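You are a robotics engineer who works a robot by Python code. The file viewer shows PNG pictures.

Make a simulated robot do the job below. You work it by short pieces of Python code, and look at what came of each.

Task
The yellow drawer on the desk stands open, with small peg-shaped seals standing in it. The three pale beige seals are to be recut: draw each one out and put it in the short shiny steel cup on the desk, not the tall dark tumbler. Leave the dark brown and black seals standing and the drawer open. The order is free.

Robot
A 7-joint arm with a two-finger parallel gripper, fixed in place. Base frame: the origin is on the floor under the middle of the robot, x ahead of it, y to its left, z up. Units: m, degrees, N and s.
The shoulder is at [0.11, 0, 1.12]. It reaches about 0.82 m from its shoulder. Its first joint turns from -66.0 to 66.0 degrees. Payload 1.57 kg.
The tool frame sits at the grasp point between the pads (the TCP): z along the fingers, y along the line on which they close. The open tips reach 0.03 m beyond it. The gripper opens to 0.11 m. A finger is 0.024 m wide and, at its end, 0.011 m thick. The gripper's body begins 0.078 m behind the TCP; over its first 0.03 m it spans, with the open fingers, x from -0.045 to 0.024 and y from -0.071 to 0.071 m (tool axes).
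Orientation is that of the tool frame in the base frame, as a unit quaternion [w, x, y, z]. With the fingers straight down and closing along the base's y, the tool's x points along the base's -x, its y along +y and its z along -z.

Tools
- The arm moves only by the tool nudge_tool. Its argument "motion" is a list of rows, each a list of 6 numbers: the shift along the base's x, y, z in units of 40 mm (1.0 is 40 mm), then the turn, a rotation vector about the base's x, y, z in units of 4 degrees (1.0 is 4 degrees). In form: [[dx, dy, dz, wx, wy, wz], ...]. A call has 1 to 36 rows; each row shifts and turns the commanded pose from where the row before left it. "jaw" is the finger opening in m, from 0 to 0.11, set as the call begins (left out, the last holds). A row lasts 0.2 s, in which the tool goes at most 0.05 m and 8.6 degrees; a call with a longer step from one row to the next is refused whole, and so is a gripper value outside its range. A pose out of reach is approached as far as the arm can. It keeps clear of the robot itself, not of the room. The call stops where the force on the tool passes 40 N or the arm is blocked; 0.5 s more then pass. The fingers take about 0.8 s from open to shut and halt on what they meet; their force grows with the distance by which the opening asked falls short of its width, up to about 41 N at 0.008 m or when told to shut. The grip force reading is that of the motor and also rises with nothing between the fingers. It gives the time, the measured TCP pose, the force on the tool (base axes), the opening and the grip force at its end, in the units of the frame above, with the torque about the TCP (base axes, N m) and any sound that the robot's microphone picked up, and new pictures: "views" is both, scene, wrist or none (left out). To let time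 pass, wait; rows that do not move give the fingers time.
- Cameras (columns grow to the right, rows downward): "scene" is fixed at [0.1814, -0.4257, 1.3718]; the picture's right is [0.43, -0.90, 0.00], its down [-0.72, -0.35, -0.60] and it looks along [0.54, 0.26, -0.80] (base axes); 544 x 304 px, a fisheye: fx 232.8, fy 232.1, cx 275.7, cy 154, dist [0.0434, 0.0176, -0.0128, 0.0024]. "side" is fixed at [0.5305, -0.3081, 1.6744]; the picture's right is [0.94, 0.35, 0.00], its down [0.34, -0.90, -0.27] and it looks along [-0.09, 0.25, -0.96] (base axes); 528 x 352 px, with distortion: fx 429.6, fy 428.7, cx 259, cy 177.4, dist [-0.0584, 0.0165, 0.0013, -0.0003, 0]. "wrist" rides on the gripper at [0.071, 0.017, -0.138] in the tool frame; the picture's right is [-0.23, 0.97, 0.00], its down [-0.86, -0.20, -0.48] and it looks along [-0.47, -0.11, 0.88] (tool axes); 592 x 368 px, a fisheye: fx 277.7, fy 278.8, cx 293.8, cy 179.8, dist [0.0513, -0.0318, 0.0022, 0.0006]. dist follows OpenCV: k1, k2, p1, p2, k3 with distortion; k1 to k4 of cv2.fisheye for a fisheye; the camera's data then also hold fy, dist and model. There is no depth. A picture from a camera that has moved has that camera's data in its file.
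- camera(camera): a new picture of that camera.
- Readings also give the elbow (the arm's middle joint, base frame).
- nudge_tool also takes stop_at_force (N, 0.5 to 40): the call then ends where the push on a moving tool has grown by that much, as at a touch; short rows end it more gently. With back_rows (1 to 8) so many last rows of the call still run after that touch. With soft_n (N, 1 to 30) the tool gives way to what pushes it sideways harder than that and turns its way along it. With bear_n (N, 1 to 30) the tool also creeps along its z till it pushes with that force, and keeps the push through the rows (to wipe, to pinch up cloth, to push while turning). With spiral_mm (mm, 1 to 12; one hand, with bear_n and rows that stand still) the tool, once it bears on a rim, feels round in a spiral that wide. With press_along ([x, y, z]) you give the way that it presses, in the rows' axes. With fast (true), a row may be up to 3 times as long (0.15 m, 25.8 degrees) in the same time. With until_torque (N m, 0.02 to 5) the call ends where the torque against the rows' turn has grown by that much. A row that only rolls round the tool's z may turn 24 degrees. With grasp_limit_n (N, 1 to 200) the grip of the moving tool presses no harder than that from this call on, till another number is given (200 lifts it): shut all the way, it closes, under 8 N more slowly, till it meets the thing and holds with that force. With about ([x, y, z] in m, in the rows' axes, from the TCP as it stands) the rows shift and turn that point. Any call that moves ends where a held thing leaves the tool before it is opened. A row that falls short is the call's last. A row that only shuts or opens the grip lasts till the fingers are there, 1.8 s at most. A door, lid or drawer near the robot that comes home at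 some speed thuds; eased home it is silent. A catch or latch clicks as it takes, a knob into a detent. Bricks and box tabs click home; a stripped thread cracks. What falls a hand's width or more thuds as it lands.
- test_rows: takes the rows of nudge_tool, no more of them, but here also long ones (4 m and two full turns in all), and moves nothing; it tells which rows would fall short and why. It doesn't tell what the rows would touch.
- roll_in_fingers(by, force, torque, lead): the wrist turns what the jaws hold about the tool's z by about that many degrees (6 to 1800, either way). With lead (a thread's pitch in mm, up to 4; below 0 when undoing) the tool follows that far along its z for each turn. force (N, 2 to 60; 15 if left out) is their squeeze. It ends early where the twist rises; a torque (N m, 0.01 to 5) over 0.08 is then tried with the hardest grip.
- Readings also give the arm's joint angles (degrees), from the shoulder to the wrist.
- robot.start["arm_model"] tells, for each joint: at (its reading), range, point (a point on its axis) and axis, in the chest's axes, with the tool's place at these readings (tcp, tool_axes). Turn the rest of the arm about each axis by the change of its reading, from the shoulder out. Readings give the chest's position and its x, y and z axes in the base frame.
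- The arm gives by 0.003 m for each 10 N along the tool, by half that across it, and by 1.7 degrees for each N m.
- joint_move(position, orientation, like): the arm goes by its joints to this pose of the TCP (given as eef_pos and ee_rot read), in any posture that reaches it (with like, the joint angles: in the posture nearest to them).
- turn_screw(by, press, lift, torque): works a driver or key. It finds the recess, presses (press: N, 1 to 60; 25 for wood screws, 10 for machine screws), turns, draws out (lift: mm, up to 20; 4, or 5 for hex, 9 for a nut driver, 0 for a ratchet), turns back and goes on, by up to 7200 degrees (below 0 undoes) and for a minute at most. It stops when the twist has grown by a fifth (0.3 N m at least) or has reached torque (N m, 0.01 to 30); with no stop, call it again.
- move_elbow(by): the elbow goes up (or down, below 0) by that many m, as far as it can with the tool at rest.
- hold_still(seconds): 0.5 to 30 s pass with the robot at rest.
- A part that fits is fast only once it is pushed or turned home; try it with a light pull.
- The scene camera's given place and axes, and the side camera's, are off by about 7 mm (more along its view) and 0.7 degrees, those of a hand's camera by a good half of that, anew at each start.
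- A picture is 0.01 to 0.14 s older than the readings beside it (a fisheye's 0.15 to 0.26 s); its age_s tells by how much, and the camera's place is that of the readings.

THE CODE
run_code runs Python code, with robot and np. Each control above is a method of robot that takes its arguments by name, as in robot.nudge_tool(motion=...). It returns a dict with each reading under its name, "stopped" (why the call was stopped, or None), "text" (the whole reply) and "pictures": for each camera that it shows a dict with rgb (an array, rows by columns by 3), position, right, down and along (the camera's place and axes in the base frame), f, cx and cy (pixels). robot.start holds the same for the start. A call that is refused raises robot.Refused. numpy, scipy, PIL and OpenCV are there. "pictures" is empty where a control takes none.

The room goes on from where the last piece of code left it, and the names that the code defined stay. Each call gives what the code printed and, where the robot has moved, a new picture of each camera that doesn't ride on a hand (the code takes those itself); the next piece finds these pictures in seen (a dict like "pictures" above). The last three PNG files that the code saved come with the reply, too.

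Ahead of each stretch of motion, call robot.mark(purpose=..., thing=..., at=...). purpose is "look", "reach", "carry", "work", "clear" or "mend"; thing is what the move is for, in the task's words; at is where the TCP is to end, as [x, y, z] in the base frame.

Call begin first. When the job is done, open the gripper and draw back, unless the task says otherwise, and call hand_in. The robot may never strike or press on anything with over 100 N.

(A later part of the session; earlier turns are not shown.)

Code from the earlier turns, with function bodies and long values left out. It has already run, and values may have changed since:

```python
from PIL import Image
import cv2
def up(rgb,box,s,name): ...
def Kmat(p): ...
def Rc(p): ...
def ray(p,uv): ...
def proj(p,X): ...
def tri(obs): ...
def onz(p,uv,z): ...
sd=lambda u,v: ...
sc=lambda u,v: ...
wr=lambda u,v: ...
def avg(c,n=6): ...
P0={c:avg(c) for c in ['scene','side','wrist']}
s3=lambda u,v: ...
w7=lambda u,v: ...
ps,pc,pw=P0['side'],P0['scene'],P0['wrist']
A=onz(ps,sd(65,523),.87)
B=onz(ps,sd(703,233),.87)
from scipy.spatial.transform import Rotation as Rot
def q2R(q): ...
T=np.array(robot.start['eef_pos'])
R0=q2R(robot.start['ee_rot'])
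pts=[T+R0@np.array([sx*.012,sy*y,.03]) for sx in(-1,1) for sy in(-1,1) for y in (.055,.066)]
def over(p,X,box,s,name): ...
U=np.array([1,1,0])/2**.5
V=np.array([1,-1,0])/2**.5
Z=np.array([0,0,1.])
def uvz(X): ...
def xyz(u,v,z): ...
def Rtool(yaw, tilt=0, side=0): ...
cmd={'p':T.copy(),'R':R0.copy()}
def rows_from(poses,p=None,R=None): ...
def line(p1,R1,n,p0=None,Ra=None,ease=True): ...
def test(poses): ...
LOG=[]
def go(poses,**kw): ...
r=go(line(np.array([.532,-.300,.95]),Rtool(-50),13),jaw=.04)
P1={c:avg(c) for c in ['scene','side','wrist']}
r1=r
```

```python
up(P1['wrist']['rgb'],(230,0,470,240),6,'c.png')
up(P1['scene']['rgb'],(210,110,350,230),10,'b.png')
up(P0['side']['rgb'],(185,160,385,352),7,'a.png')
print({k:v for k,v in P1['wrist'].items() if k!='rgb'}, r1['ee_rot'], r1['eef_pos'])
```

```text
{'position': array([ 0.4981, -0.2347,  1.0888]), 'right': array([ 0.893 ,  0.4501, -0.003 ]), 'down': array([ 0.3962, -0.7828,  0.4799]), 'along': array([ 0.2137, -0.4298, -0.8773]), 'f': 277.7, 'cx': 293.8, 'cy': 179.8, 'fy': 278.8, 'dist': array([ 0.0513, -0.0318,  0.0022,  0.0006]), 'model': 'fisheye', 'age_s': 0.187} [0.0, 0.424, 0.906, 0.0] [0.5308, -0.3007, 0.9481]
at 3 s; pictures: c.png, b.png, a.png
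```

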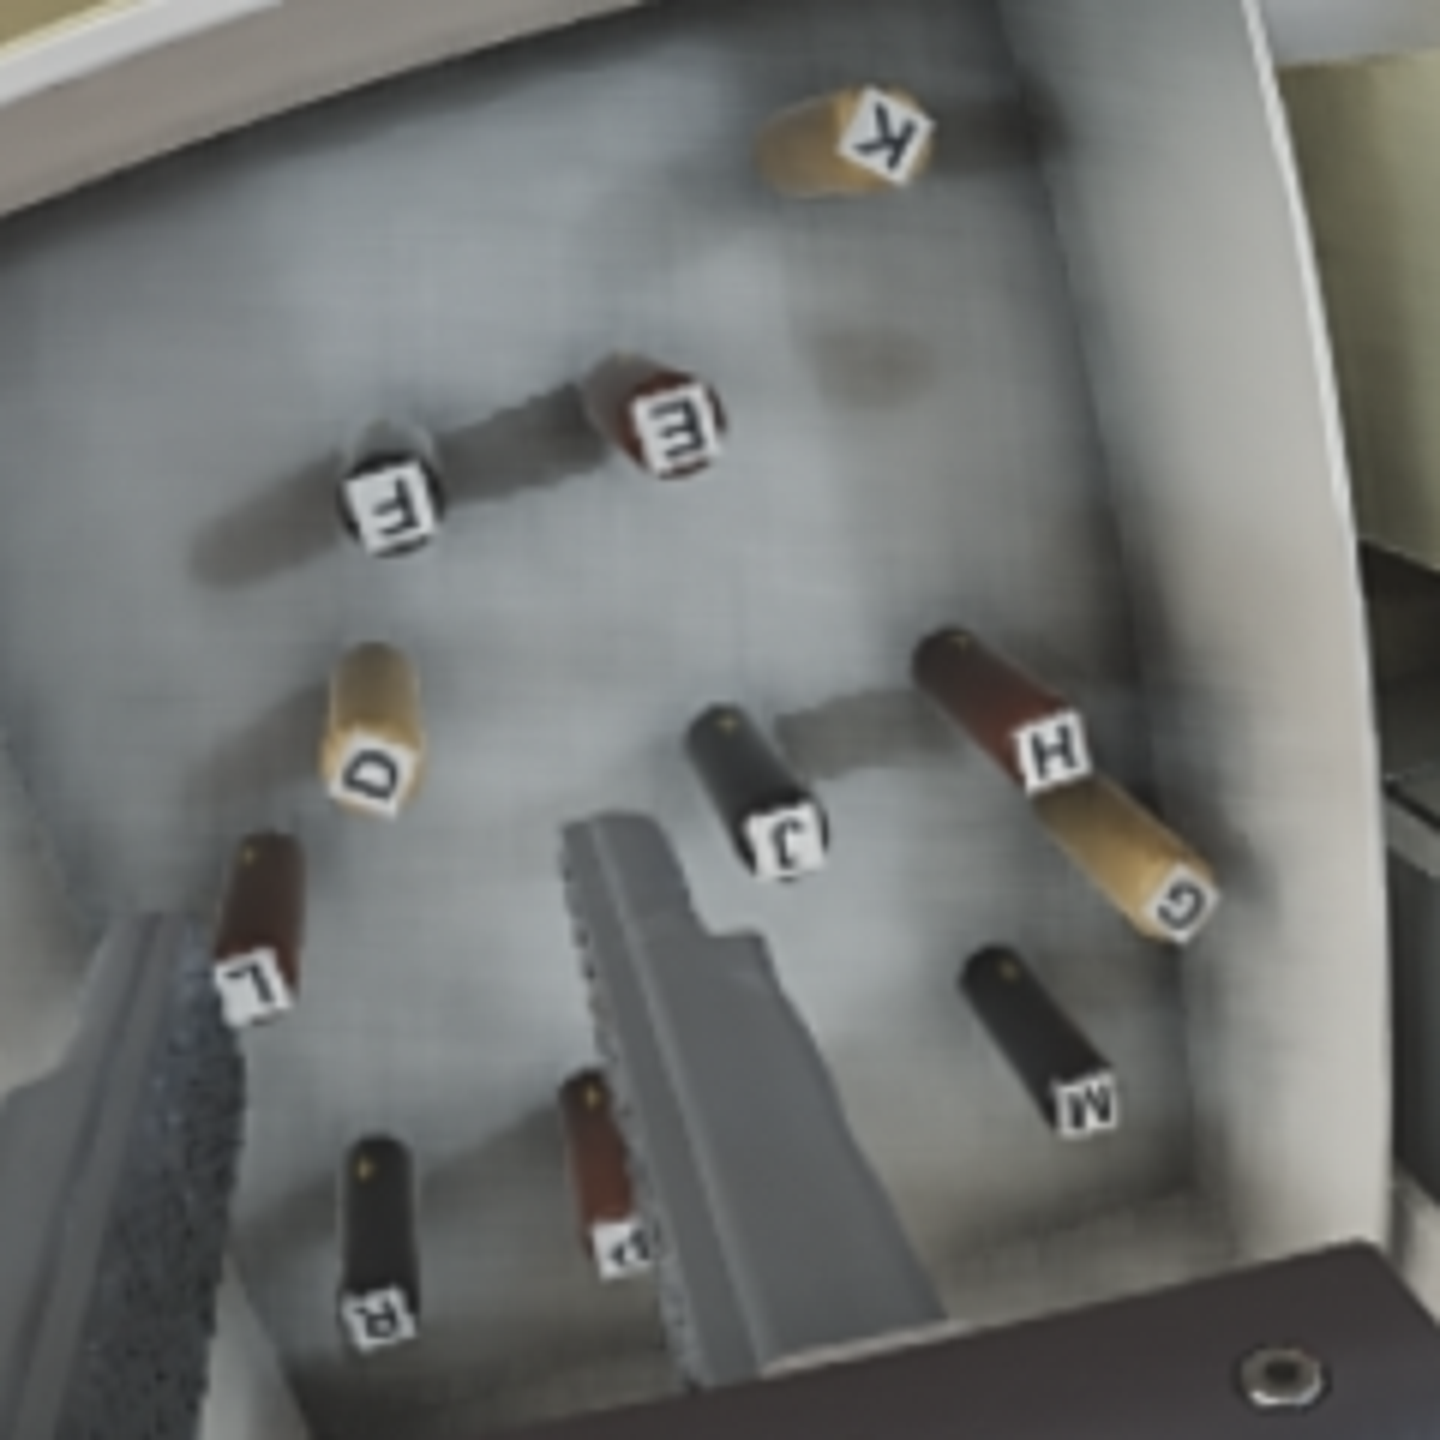

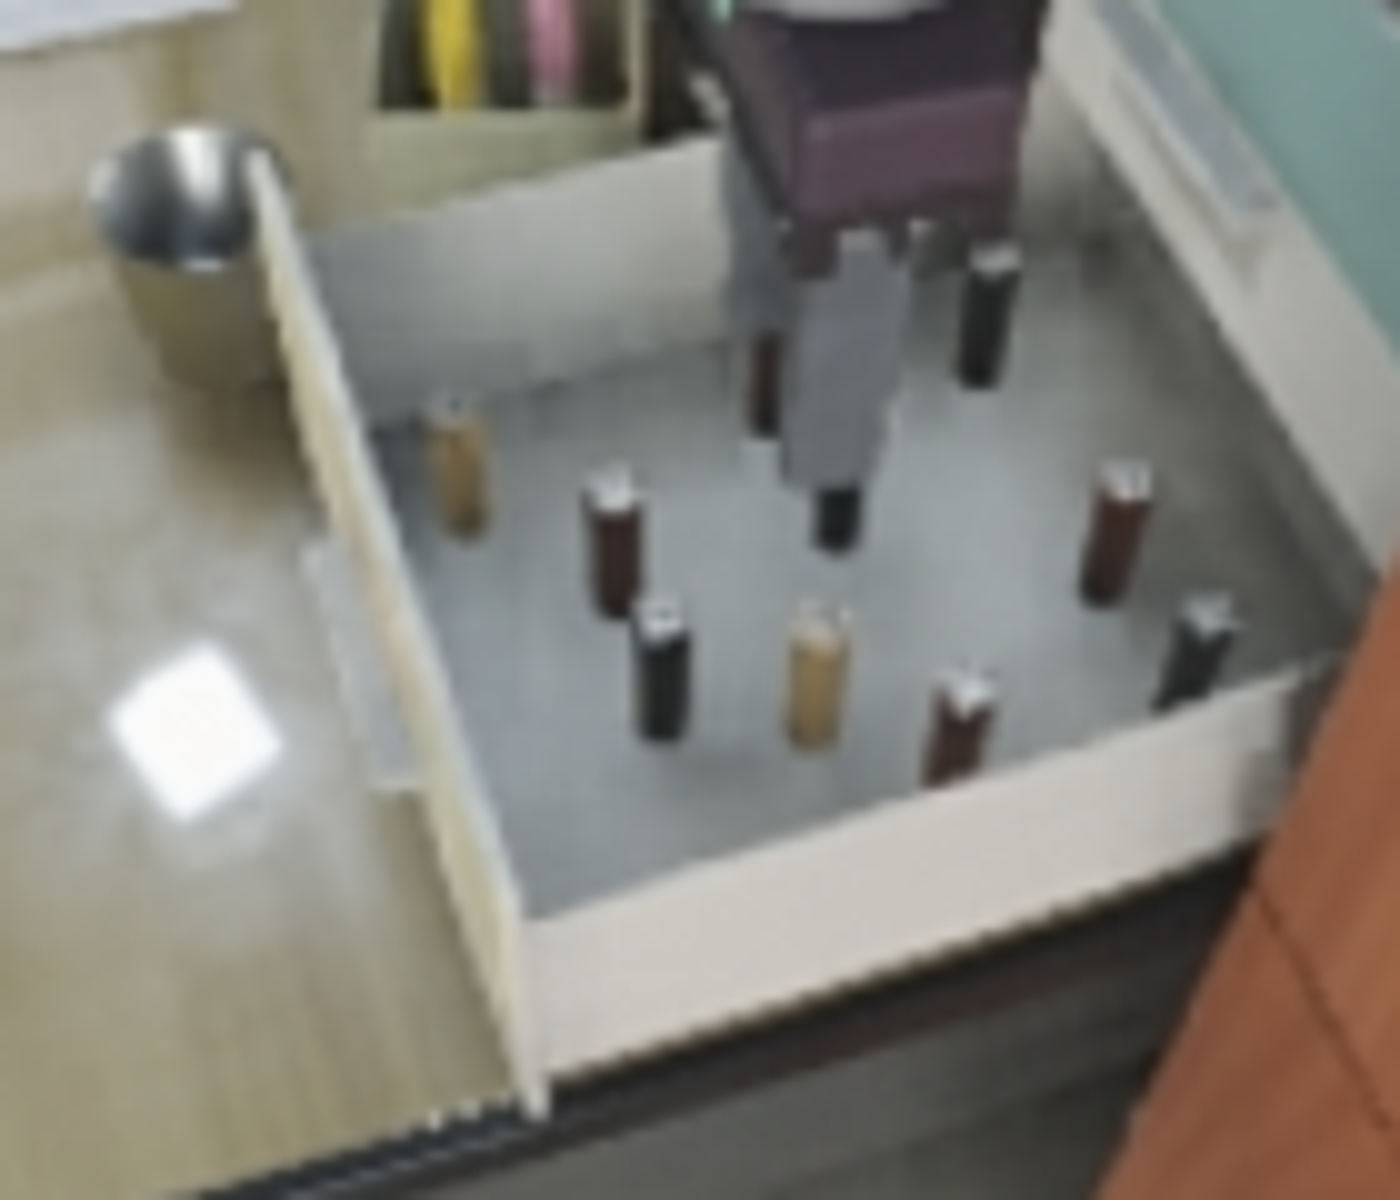

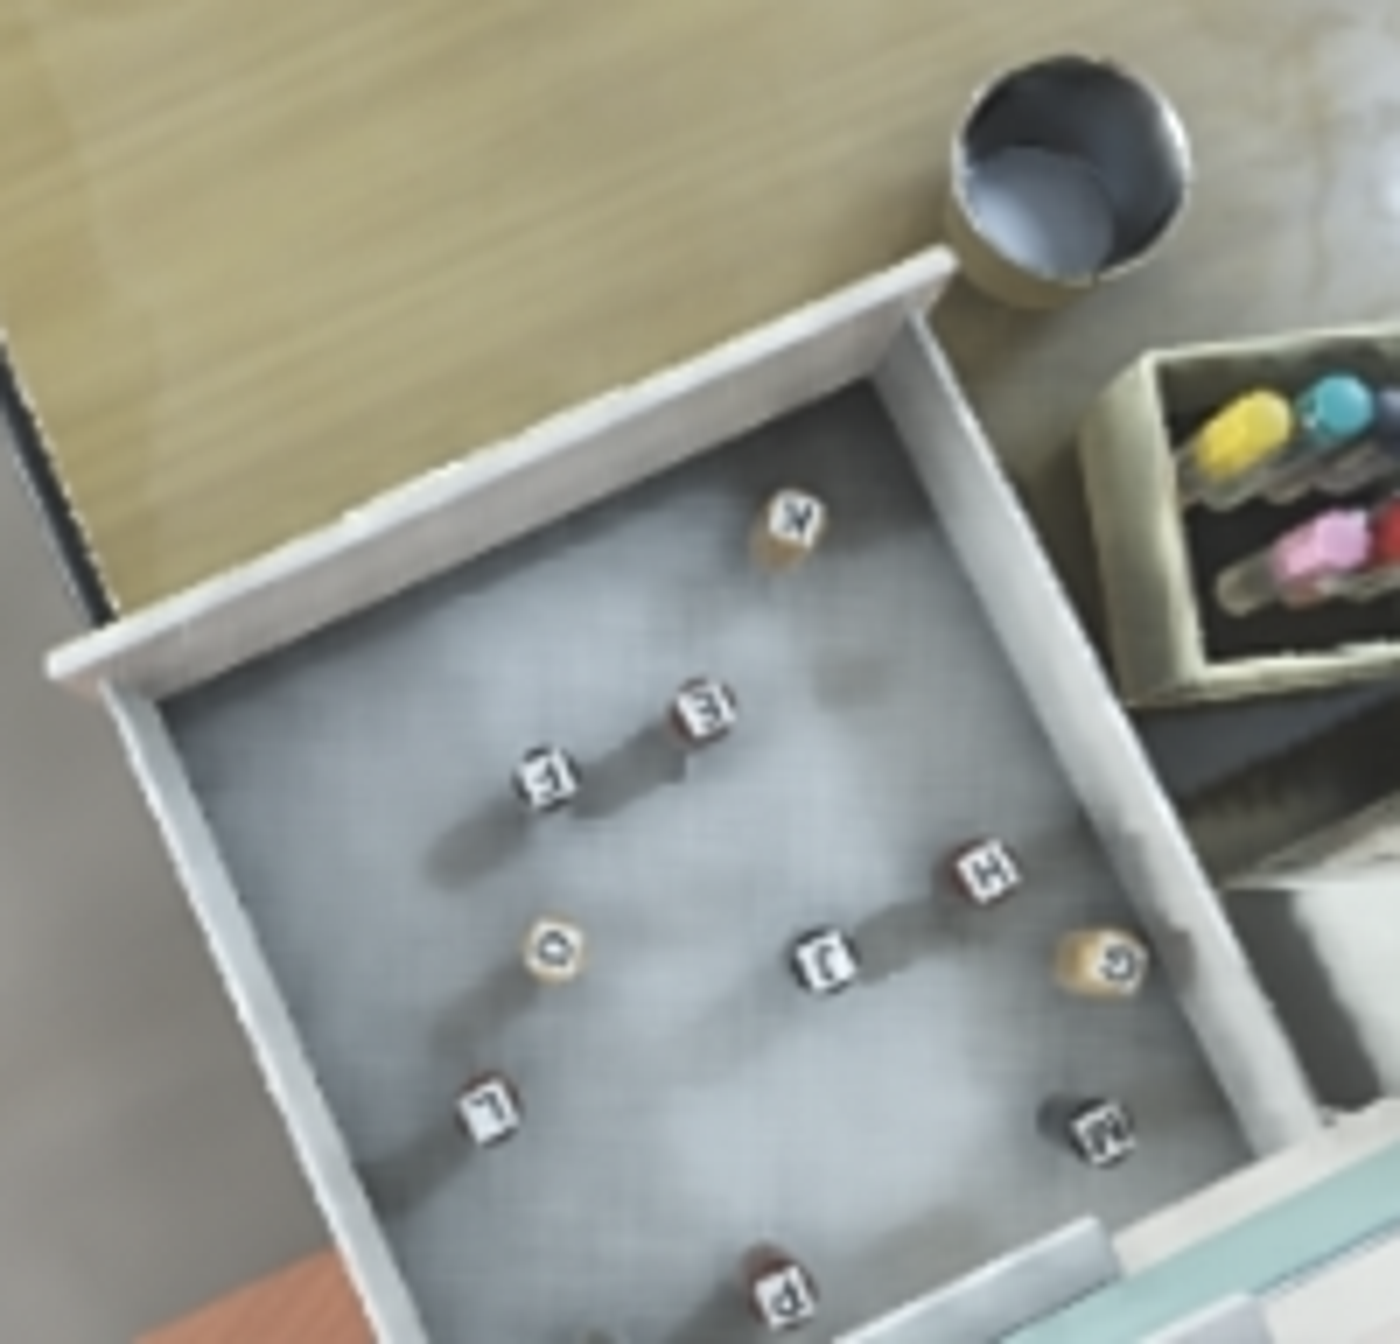

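```python
from scipy.optimize import least_squares
def cr(x0,y0,s): return lambda u,v:(x0+(u+.5)/s-.5,y0+(v+.5)/s-.5)
VW={'side':('side',ps),'scene':('scene',pc),'w0':('wrist',pw),'w1':('wrist',P1['wrist'])}
OBS=[]
def add(view,f,d,sig=.4):
    for k,uv in d.items(): OBS.append((view,k,np.array(f(*uv)),sig))
add('w1',cr(230,0,6),dict(K=(886,136),E=(675,428),F=(391,507),D=(372,776),L=(254,988),H=(1052,751),J=(786,841),G=(1179,905),M=(1087,1105),R=(379,1321)),.3)
add('w1',cr(230,0,6),dict(bK=(798,155),bD=(374,683),bH=(948,662),bJ=(722,740),bM=(993,976),bR=(380,1166),bL=(267,865),bE=(624,395),bF=(388,460)),.7)
add('side',cr(185,160,7),dict(K=(796,517),E=(704,709),F=(547,777),D=(555,949),L=(489,1111),H=(987,870),J=(826,961),G=(1118,963),M=(1104,1133),P=(784,1297),cL=(52,666),cR=(953,256),wL=(104,686),wR=(917,316),fL=(161,703),fR=(872,376),h2=(1093,1217),yel=(1262,418),ph1=(1148,357),ph2=(1198,680)),.3)
add('scene',cr(210,110,10),dict(K=(455,405),E=(612,488),F=(661,615),D=(822,617),L=(968,691),M=(995,258),P=(1127,479),R=(1210,614),bK=(465,523),bE=(618,600),bF=(662,724),bD=(813,731),bJ=(836,535),bM=(979,372),bP=(1102,589),cR=(256,152),cL=(512,893),cLb=(537,1115)),.4)
add('scene',sc,dict(G=(456,438),H=(405,482),J=(447,551),h2=(598,302)),.5)
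add('w0',w7,dict(L=(372,735),D=(534,709),F=(672,629),E=(797,705),K=(992,677),cL=(562,354),cLb=(490,127)),.4)
add('w1',s3,dict(cL=(408,175),wL=(496,168),fL=(604,149),ph1=(1453,27),ph2=(1424,290)),.7)
add('scene',cr(120,0,4),dict(ph1=(507,487),ph2=(616,487)),.6)
# finger corners: known points
FIX=[]
def fix(view,f,r,d,sig):
    Tt=np.array(r['eef_pos']);Rt=q2R(r['ee_rot']);w=r['gripper_width']
    for (sx,sy),uv in d.items(): FIX.append((view,Tt,Rt,sx,sy,w,np.array(f(*uv)),sig))
fix('w0',cr(110,100,4),robot.start,{(1,-1):(413,251),(-1,-1):(460,365),(1,1):(1061,107),(-1,1):(1071,232)},1.)
fix('w1',cr(230,0,6),r1,{(1,1):(560,826),(-1,-1):(247,1080)},1.)
fix('side',cr(0,150,6),robot.start,{(-1,1):(617,338),(-1,-1):(404,796),(1,-1):(318,757)},.8)
fix('scene',cr(170,160,7),robot.start,{(1,1):(220,337),(1,-1):(714,590)},.8)
def adj(p,d):
    q=dict(p);R=Rc(p);q['position']=p['position']+R.T@d[:3]
    R2=Rot.from_rotvec(d[3:]).as_matrix()@R;q['right'],q['down'],q['along']=R2;return q
def BA(verbose=True):
    names=sorted({k for _,k,_,_ in OBS});seals=[k for k in names if len(k)==1]
    free=[k for k in names if len(k)>1 and not(k[0]=='b' and len(k)==2) and sum(o[1]==k for o in OBS)>1]
    wv=[v for v in VW if VW[v][0]=='wrist']
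    def unpack(x):
        cam={'side':x[0:6],'scene':x[6:12],'wrist':x[12:18]};i=18;views={}
        dv={}
        for v in wv: dv[v]=x[i:i+6];i+=6
        for v,(c,p) in VW.items(): views[v]=adj(p,cam[c]+dv.get(v,0))
        zt,zb=x[i:i+2];i+=2;fg=x[i:i+3];i+=3;X={}
        for k in seals: X[k]=np.array([*x[i:i+2],zt]);X['b'+k]=np.array([*x[i:i+2],zb]);i+=2
        for k in free: X[k]=x[i:i+3];i+=3
        return cam,dv,views,X,fg
    def res(x):
        cam,dv,views,X,fg=unpack(x);o=[]
        for v,k,uv,s in OBS:
            if k in X:o+=list((proj(views[v],X[k])[0]-uv)/s)
        for v,Tt,Rt,sx,sy,w,uv,s in FIX:o+=list((proj(views[v],Tt+Rt@np.array([sx*(.012+fg[0]),sy*(w/2+fg[1]),.03+fg[2]]))[0]-uv)/s)
        for c,d in cam.items():
            k=.55 if c=='wrist' else 1;o+=list(d/(k*np.array([.004,.004,.007,.008,.008,.008])))
        for d in dv.values():o+=list(d/np.array([.0005]*3+[.0015]*3))
        o+=list(fg/.0007)
        return np.array(o)
    x0=[0]*(18+6*len(wv))+[.8,.745,0,0,0]
    for k in seals:
        v,_,uv,_=[o for o in OBS if o[1]==k][0];x0+=list(onz(VW[v][1],uv,.8)[:2])
    for k in free:x0+=list(tri([(VW[v][1],uv) for v,kk,uv,_ in OBS if kk==k])[0])
    s=least_squares(res,np.array(x0,float),x_scale=.005,loss='soft_l1',f_scale=1.5)
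    cam,dv,views,X,fg=unpack(s.x);sig=np.sqrt(np.diag(np.linalg.inv(s.jac.T@s.jac)));_,_,_,SX,_=unpack(sig)
    if verbose:
        print('rms',np.sqrt(np.mean(s.fun**2)),'max',np.abs(s.fun).max(),cam,fg)
        for k in seals+['bD']+free:print(k,X[k],uvz(X[k]),SX[k])
    return cam,views,X
cam,views,X=BA()
```

```text
rms 0.5418675299534137 max 2.1690375602997847 {'side': array([-0.0027,  0.0034,  0.0069,  0.0073,  0.0054, -0.0073]), 'scene': array([ 0.0026, -0.0045, -0.0041, -0.0044, -0.0024,  0.0019]), 'wrist': array([-0.0008, -0.002 , -0.0024, -0.001 ,  0.002 , -0.0031])} [-0.0004  0.0008 -0.    ]
D [ 0.533  -0.3134  0.8151] [0.1553 0.5984 0.8151] [0.0007 0.0008 0.002 ]
E [ 0.55   -0.2377  0.8151] [0.2208 0.557  0.8151] [0.0008 0.0007 0.002 ]
F [ 0.515  -0.2706  0.8151] [0.1729 0.5555 0.8151] [0.0007 0.0007 0.002 ]
G [ 0.6792 -0.2643  0.8151] [0.2934 0.6672 0.8151] [0.0012 0.001  0.002 ]
H [ 0.638  -0.2526  0.8151] [0.2725 0.6297 0.8151] [0.001  0.0009 0.002 ]
J [ 0.6037 -0.2907  0.8151] [0.2213 0.6324 0.8151] [0.0009 0.0008 0.002 ]
K [ 0.5566 -0.1786  0.8151] [0.2673 0.5199 0.8151] [0.0009 0.0008 0.002 ]
L [ 0.5311 -0.3594  0.8151] [0.1215 0.6297 0.8151] [0.0007 0.0009 0.002 ]
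M [ 0.689  -0.308   0.8151] [0.2694 0.705  0.8151] [0.0012 0.001  0.002 ]
P [ 0.6216 -0.3774  0.8151] [0.1727 0.7064 0.8151] [0.001  0.0011 0.002 ]
R [ 0.5853 -0.416   0.8151] [0.1197 0.708  0.8151] [0.0008 0.0011 0.002 ]
bD [ 0.533  -0.3134  0.754 ] [0.1553 0.5984 0.754 ] [0.0007 0.0008 0.0024]
cL [ 0.3869 -0.2916  0.8845] [0.0674 0.4797 0.8845] [0.0006 0.0006 0.0016]
cLb [ 0.3883 -0.2916  0.7396] [0.0684 0.4807 0.7396] [0.0034 0.0014 0.0093]
cR [ 0.5711 -0.1082  0.8831] [0.3274 0.4803 0.8831] [0.0012 0.0013 0.0031]
fL [ 0.3983 -0.2872  0.754 ] [0.0785 0.4848 0.754 ] [0.0014 0.001  0.0055]
h2 [ 0.6668 -0.3269  0.9515] [0.2403 0.7026 0.9515] [0.0014 0.0011 0.003 ]
ph1 [ 0.6335 -0.1068  0.8432] [0.3724 0.5234 0.8432] [0.0014 0.0012 0.0028]
ph2 [ 0.6723 -0.1872  0.8449] [0.343  0.6077 0.8449] [0.0015 0.001  0.0028]
wL [ 0.3947 -0.2903  0.8447] [0.0738 0.4844 0.8447] [0.001  0.0008 0.0031]
at 3 s; pictures: none, as the robot has not moved
```

```python
vs,vc,v1=views['side'],views['scene'],views['w1']
f7=cr(185,160,7);f10=cr(210,110,10);f6=cr(230,0,6)
rim_s=[f7(*p) for p in [(1070,54),(1190,165),(1075,284),(952,170),(985,85),(1155,85),(1157,250),(988,252)]]
rim_c=[f10(*p) for p in [(90,200),(195,123),(195,270),(120,250),(120,148),(250,255),(285,170)]]
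def fitcircle(obs,x0):
    def res(x): return np.array([np.linalg.norm(onz(p,uv,x[2])[:2]-x[:2])-x[3] for p,uvs in obs for uv in uvs])
    s=least_squares(res,x0);return s.x,np.abs(s.fun).max()
print(fitcircle([(vs,rim_s),(vc,rim_c)],[.6,-.04,.82,.034]))
for z in (.735,.745,.755):
    print([onz(vs,f7(*p),z) for p in [(1030,146),(1113,228),(1088,170)]], onz(vc,f10(225,392),z))
print('wall top',[uvz(onz(v1,f6(*p),.8447)) for p in [(1245,5),(1305,330),(1345,520),(1388,900),(1392,1200)]])
print('wall top side',[uvz(onz(vs,f7(*p),.8447)) for p in [(917,316),(1120,700),(1320,1120)]])
print('wall floor',[uvz(onz(v1,f6(*p),.754)) for p in [(1000,10),(1070,290),(1135,600),(1185,1050),(1193,1180)]])
print('wall floor side',[uvz(onz(vs,f7(*p),.754)) for p in [(872,376),(1060,750),(1255,1150)]])
print('dia',np.linalg.norm(onz(v1,f6(338,505),.815)-onz(v1,f6(446,505),.815)))
print('cab',uvz(tri([(vs,s3(1372,995)),(vc,s3(957,60))])[0]),uvz(tri([(vs,sd(918,975)),(vc,sc(641,24))])[0]))
print('pens',uvz(tri([(vs,f7(1262,418)),(v1,s3(1581,134))])[0]),uvz(tri([(vs,f7(1345,538)),(v1,s3(1577,241))])[0]))
# finger profile in tool frame on plane x=+0.012
T1=np.array(r1['eef_pos']);R1=q2R(r1['ee_rot'])
def ontool(p,uv,Tt,Rt,ax,val):
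    o,d=ray(p,uv);o=Rt.T@(o-Tt);d=Rt.T@d;return o+d*(val-o[ax])/d[ax]
for p in [(560,826),(655,815),(705,932),(760,937),(830,1110),(945,1315),(700,1385)]:print(ontool(v1,f6(*p),T1,R1,0,.012))
for p in [(407,793),(1375,620),(342,915),(1466,745),(1608,980),(265,1100)]:print(ontool(v1,s3(*p),T1,R1,0,.024))
```

```text
(array([ 0.5994, -0.053 ,  0.813 ,  0.0349]), np.float64(0.0024449673924158907))
[array([ 0.5912, -0.027 ,  0.735 ]), array([ 0.6243, -0.0437,  0.735 ]), array([ 0.6111, -0.0283,  0.735 ])] [ 0.5799 -0.0665  0.735 ]
[array([ 0.5906, -0.0301,  0.745 ]), array([ 0.6233, -0.0466,  0.745 ]), array([ 0.6102, -0.0313,  0.745 ])] [ 0.5737 -0.0721  0.745 ]
[array([ 0.5899, -0.0331,  0.755 ]), array([ 0.6223, -0.0495,  0.755 ]), array([ 0.6094, -0.0343,  0.755 ])] [ 0.5675 -0.0777  0.755 ]
wall top [array([0.3202, 0.5103, 0.8447]), array([0.3187, 0.5611, 0.8447]), array([0.3208, 0.5925, 0.8447]), array([0.3228, 0.6618, 0.8447]), array([0.3227, 0.7277, 0.8447])]
wall top side [array([0.319 , 0.4859, 0.8447]), array([0.3212, 0.6036, 0.8447]), array([0.3184, 0.7226, 0.8447])]
wall floor [array([0.3155, 0.5013, 0.754 ]), array([0.3154, 0.5595, 0.754 ]), array([0.3166, 0.6271, 0.754 ]), array([0.3148, 0.7402, 0.754 ]), array([0.3141, 0.779 , 0.754 ])]
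wall floor side [array([0.3161, 0.485 , 0.754 ]), array([0.3165, 0.6102, 0.754 ]), array([0.3154, 0.7362, 0.754 ])]
dia 0.017579322859630736
cab [0.3309 0.7214 1.1735] [0.2421 0.7043 1.098 ]
pens [0.3787 0.5548 0.8924] [0.3877 0.5915 0.877 ]
[0.012  0.0209 0.0274]
[0.012  0.031  0.0248]
[ 0.012   0.031  -0.0063]
[ 0.012   0.0354 -0.0096]
[ 0.012   0.0345 -0.0399]
[ 0.012   0.0358 -0.0649]
[ 0.012   0.0207 -0.0666]
[ 0.024  -0.0516 -0.0817]
[ 0.024   0.054  -0.0815]
[ 0.024  -0.0513 -0.1   ]
[ 0.024   0.0536 -0.0999]
[ 0.024   0.0529 -0.1238]
[ 0.024  -0.0497 -0.1222]
at 3 s; pictures: none, as the robot has not moved
```

```python
def sync(r): cmd['p']=np.array(r['eef_pos'])
sync(r1)
tg=np.array([*X['D'][:2],.825])
robot.mark(purpose='reach',thing='pale beige seal (D)',at=[float(a) for a in tg])
def ss(s): s=np.clip(s,0,1); return s*s*(3-2*s)
def descend(tg,R,n,frac=.6):
    p0=cmd['p'];Ra=cmd['R'];rv=Rot.from_matrix(R@Ra.T).as_rotvec();out=[]
    for i in range(1,n+1):
        s=i/n;a=ss(s/frac);p=p0+(tg-p0)*np.array([a,a,ss(s)]);out.append((p,Rot.from_rotvec(rv*a).as_matrix()@Ra))
    return out
r2=go(descend(tg,Rtool(-50),9),jaw=.034)
P2={'wrist':avg('wrist'),'scene':avg('scene')}
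up(P2['wrist']['rgb'],(0,0,592,368),3,'c.png')
up(P2['scene']['rgb'],(210,110,350,230),8,'b.png')
```

```text
t: 5.4
eef_pos: [0.5326, -0.3118, 0.8266]
ee_rot: [0.0, 0.424, 0.906, 0.0]
ft_force: [0.8, -0.1, -0.6]
ft_torque: [0.02, 0.02, 0.0]
gripper_width: 0.0339
gripper_force: 0.1
joint angles: [26.5, 72.0, -12.0, 58.7, 14.7, 50.6, 10.5]
elbow: [0.4015, -0.1501, 1.1981]
joints allow a turn about the tool's z of: [180.0, -230.0]
chest position: [0.1102, 0.0006, 1.12]
chest axes: [[1.0, 0.0, 0.0], [0.0, 1.0, 0.0], [0.0, 0.0, 1.0]]
at 6 s; pictures: scene, side, c.png, b.png
```

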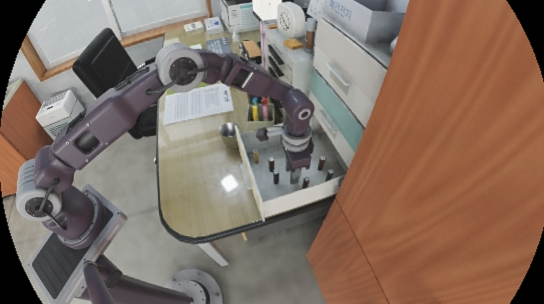

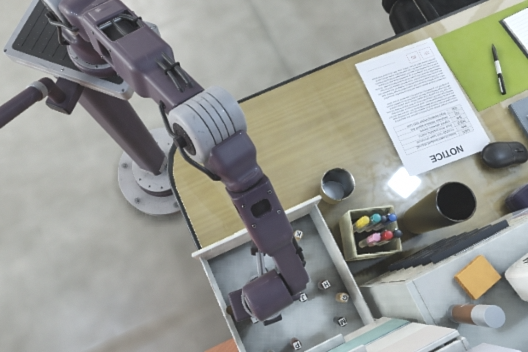

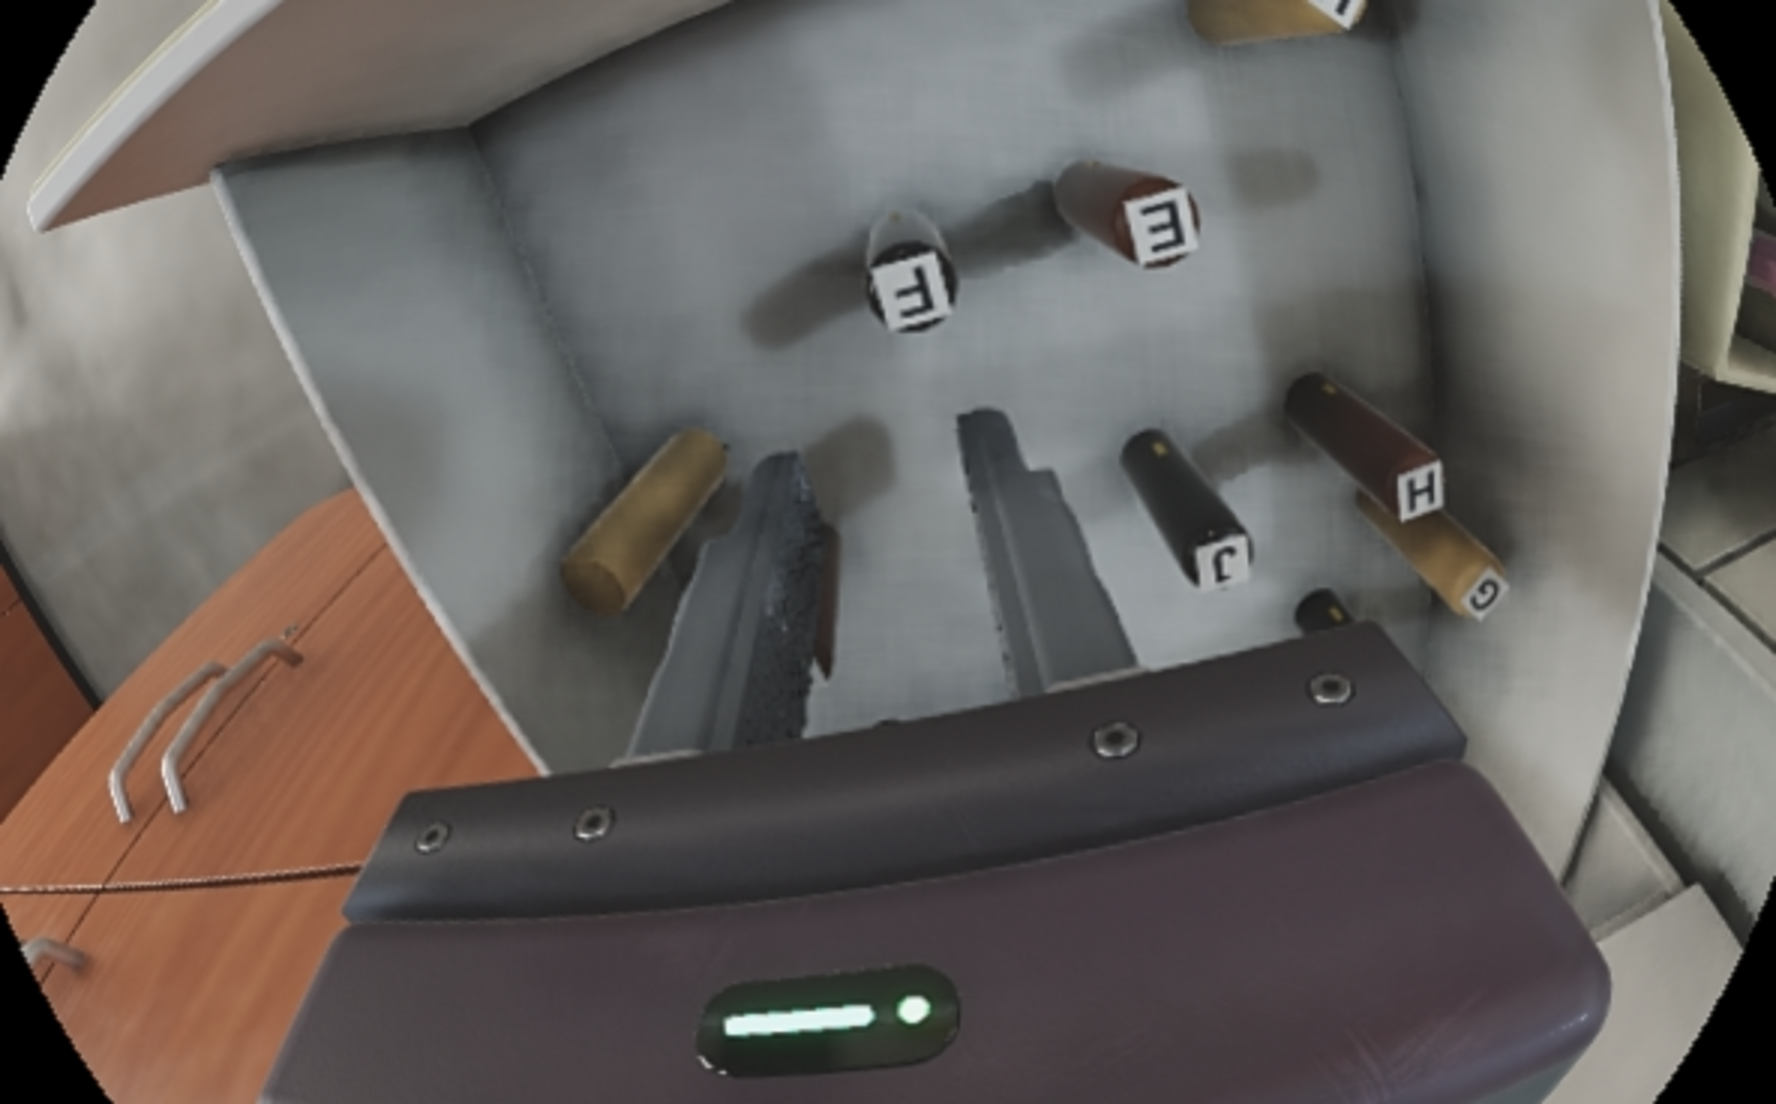

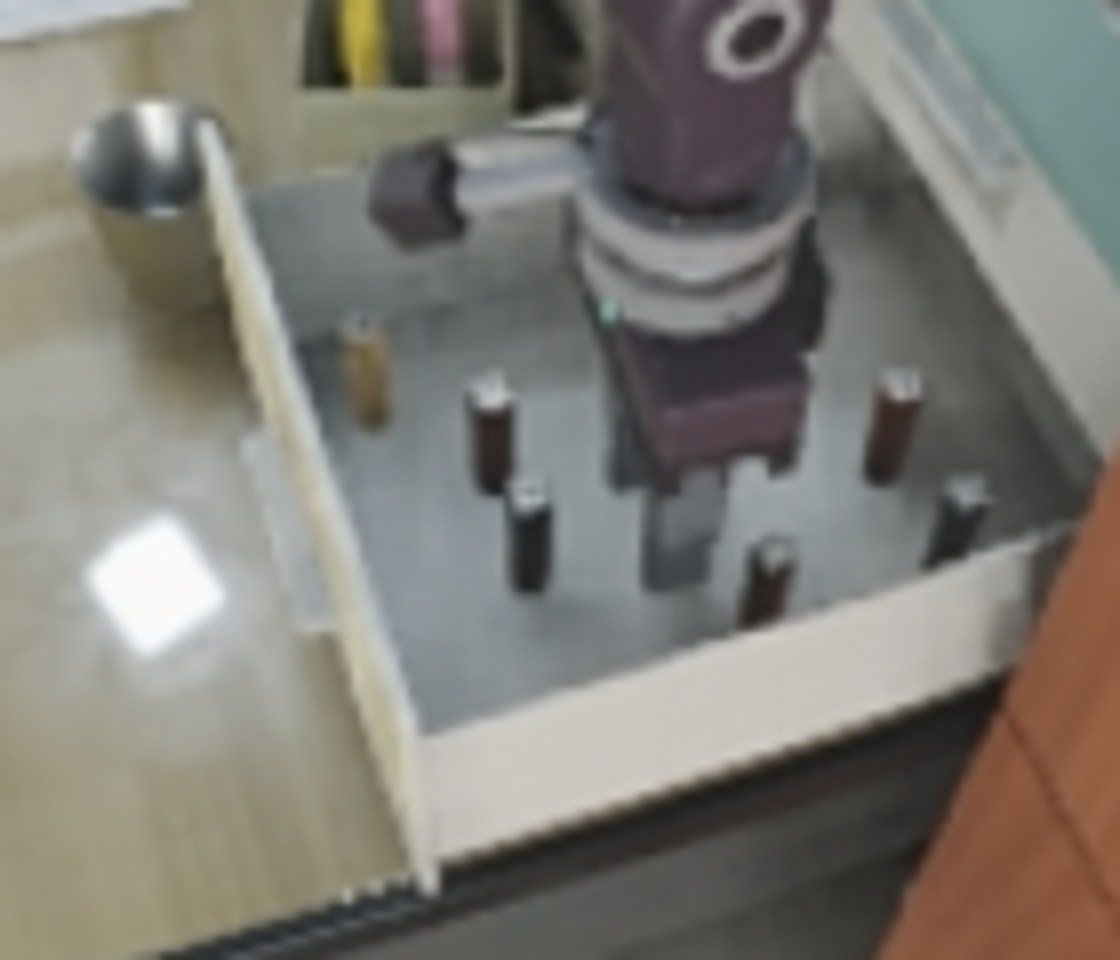

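```python
P2b={c:robot.camera(camera=c)['pictures'][c] for c in ['wrist','side']}
v2=adj(P2b['wrist'],cam['wrist'])
T2=np.array(r2['eef_pos']);R2=q2R(r2['ee_rot'])
over(v2,[X[k] for k in X if len(k)==1 or (k[0]=='b')]+[X['cL'],X['wL'],X['fL']],(0,0,592,368),3,'c.png')
up(P2b['side']['rgb'],(185,200,345,352),7,'a.png')
up(P2b['wrist']['rgb'],(170,110,350,250),8,'b.png')
print(r2['text'])
print(np.array(rows_from(descend(tg,Rtool(-50),9)))[:2])
for k,uv in dict(F=(912,290),E=(1160,226),J=(1222,562),H=(1420,491),G=(1485,595)).items(): print(k,tri([(v1,[o[2] for o in OBS if o[0]=='w1' and o[1]==k][0]),(v2,s3(*uv))]),X[k])
```

```text
t: 5.4
eef_pos: [0.5326, -0.3118, 0.8266]
ee_rot: [0.0, 0.424, 0.906, 0.0]
ft_force: [0.8, -0.1, -0.6]
ft_torque: [0.02, 0.02, 0.0]
gripper_width: 0.0339
gripper_force: 0.1
joint angles: [26.5, 72.0, -12.0, 58.7, 14.7, 50.6, 10.5]
elbow: [0.4015, -0.1501, 1.1981]
joints allow a turn about the tool's z of: [180.0, -230.0]
chest position: [0.1102, 0.0006, 1.12]
chest axes: [[1.0, 0.0, 0.0], [0.0, 1.0, 0.0], [0.0, 0.0, 1.0]]
[[0. 0. 0. 0. 0. 0.]
 [0. 0. 0. 0. 0. 0.]]
F (array([ 0.5143, -0.2695,  0.825 ]), [np.float64(0.00030664960263419486), np.float64(0.00030664960263424425)]) [ 0.515  -0.2706  0.8151]
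E (array([ 0.5507, -0.2382,  0.8125]), [np.float64(0.000520820152112489), np.float64(0.0005208201521123925)]) [ 0.55   -0.2377  0.8151]
J (array([ 0.6034, -0.291 ,  0.8153]), [np.float64(0.00040410668389275286), np.float64(0.0004041066838928577)]) [ 0.6037 -0.2907  0.8151]
H (array([ 0.6383, -0.2531,  0.8148]), [np.float64(0.0004614141070458496), np.float64(0.0004614141070459894)]) [ 0.638  -0.2526  0.8151]
G (array([ 0.6782, -0.2644,  0.8165]), [np.float64(0.00019433190549023879), np.float64(0.00019433190549036244)]) [ 0.6792 -0.2643  0.8151]
at 6 s; pictures: c.png, a.png, b.png
```

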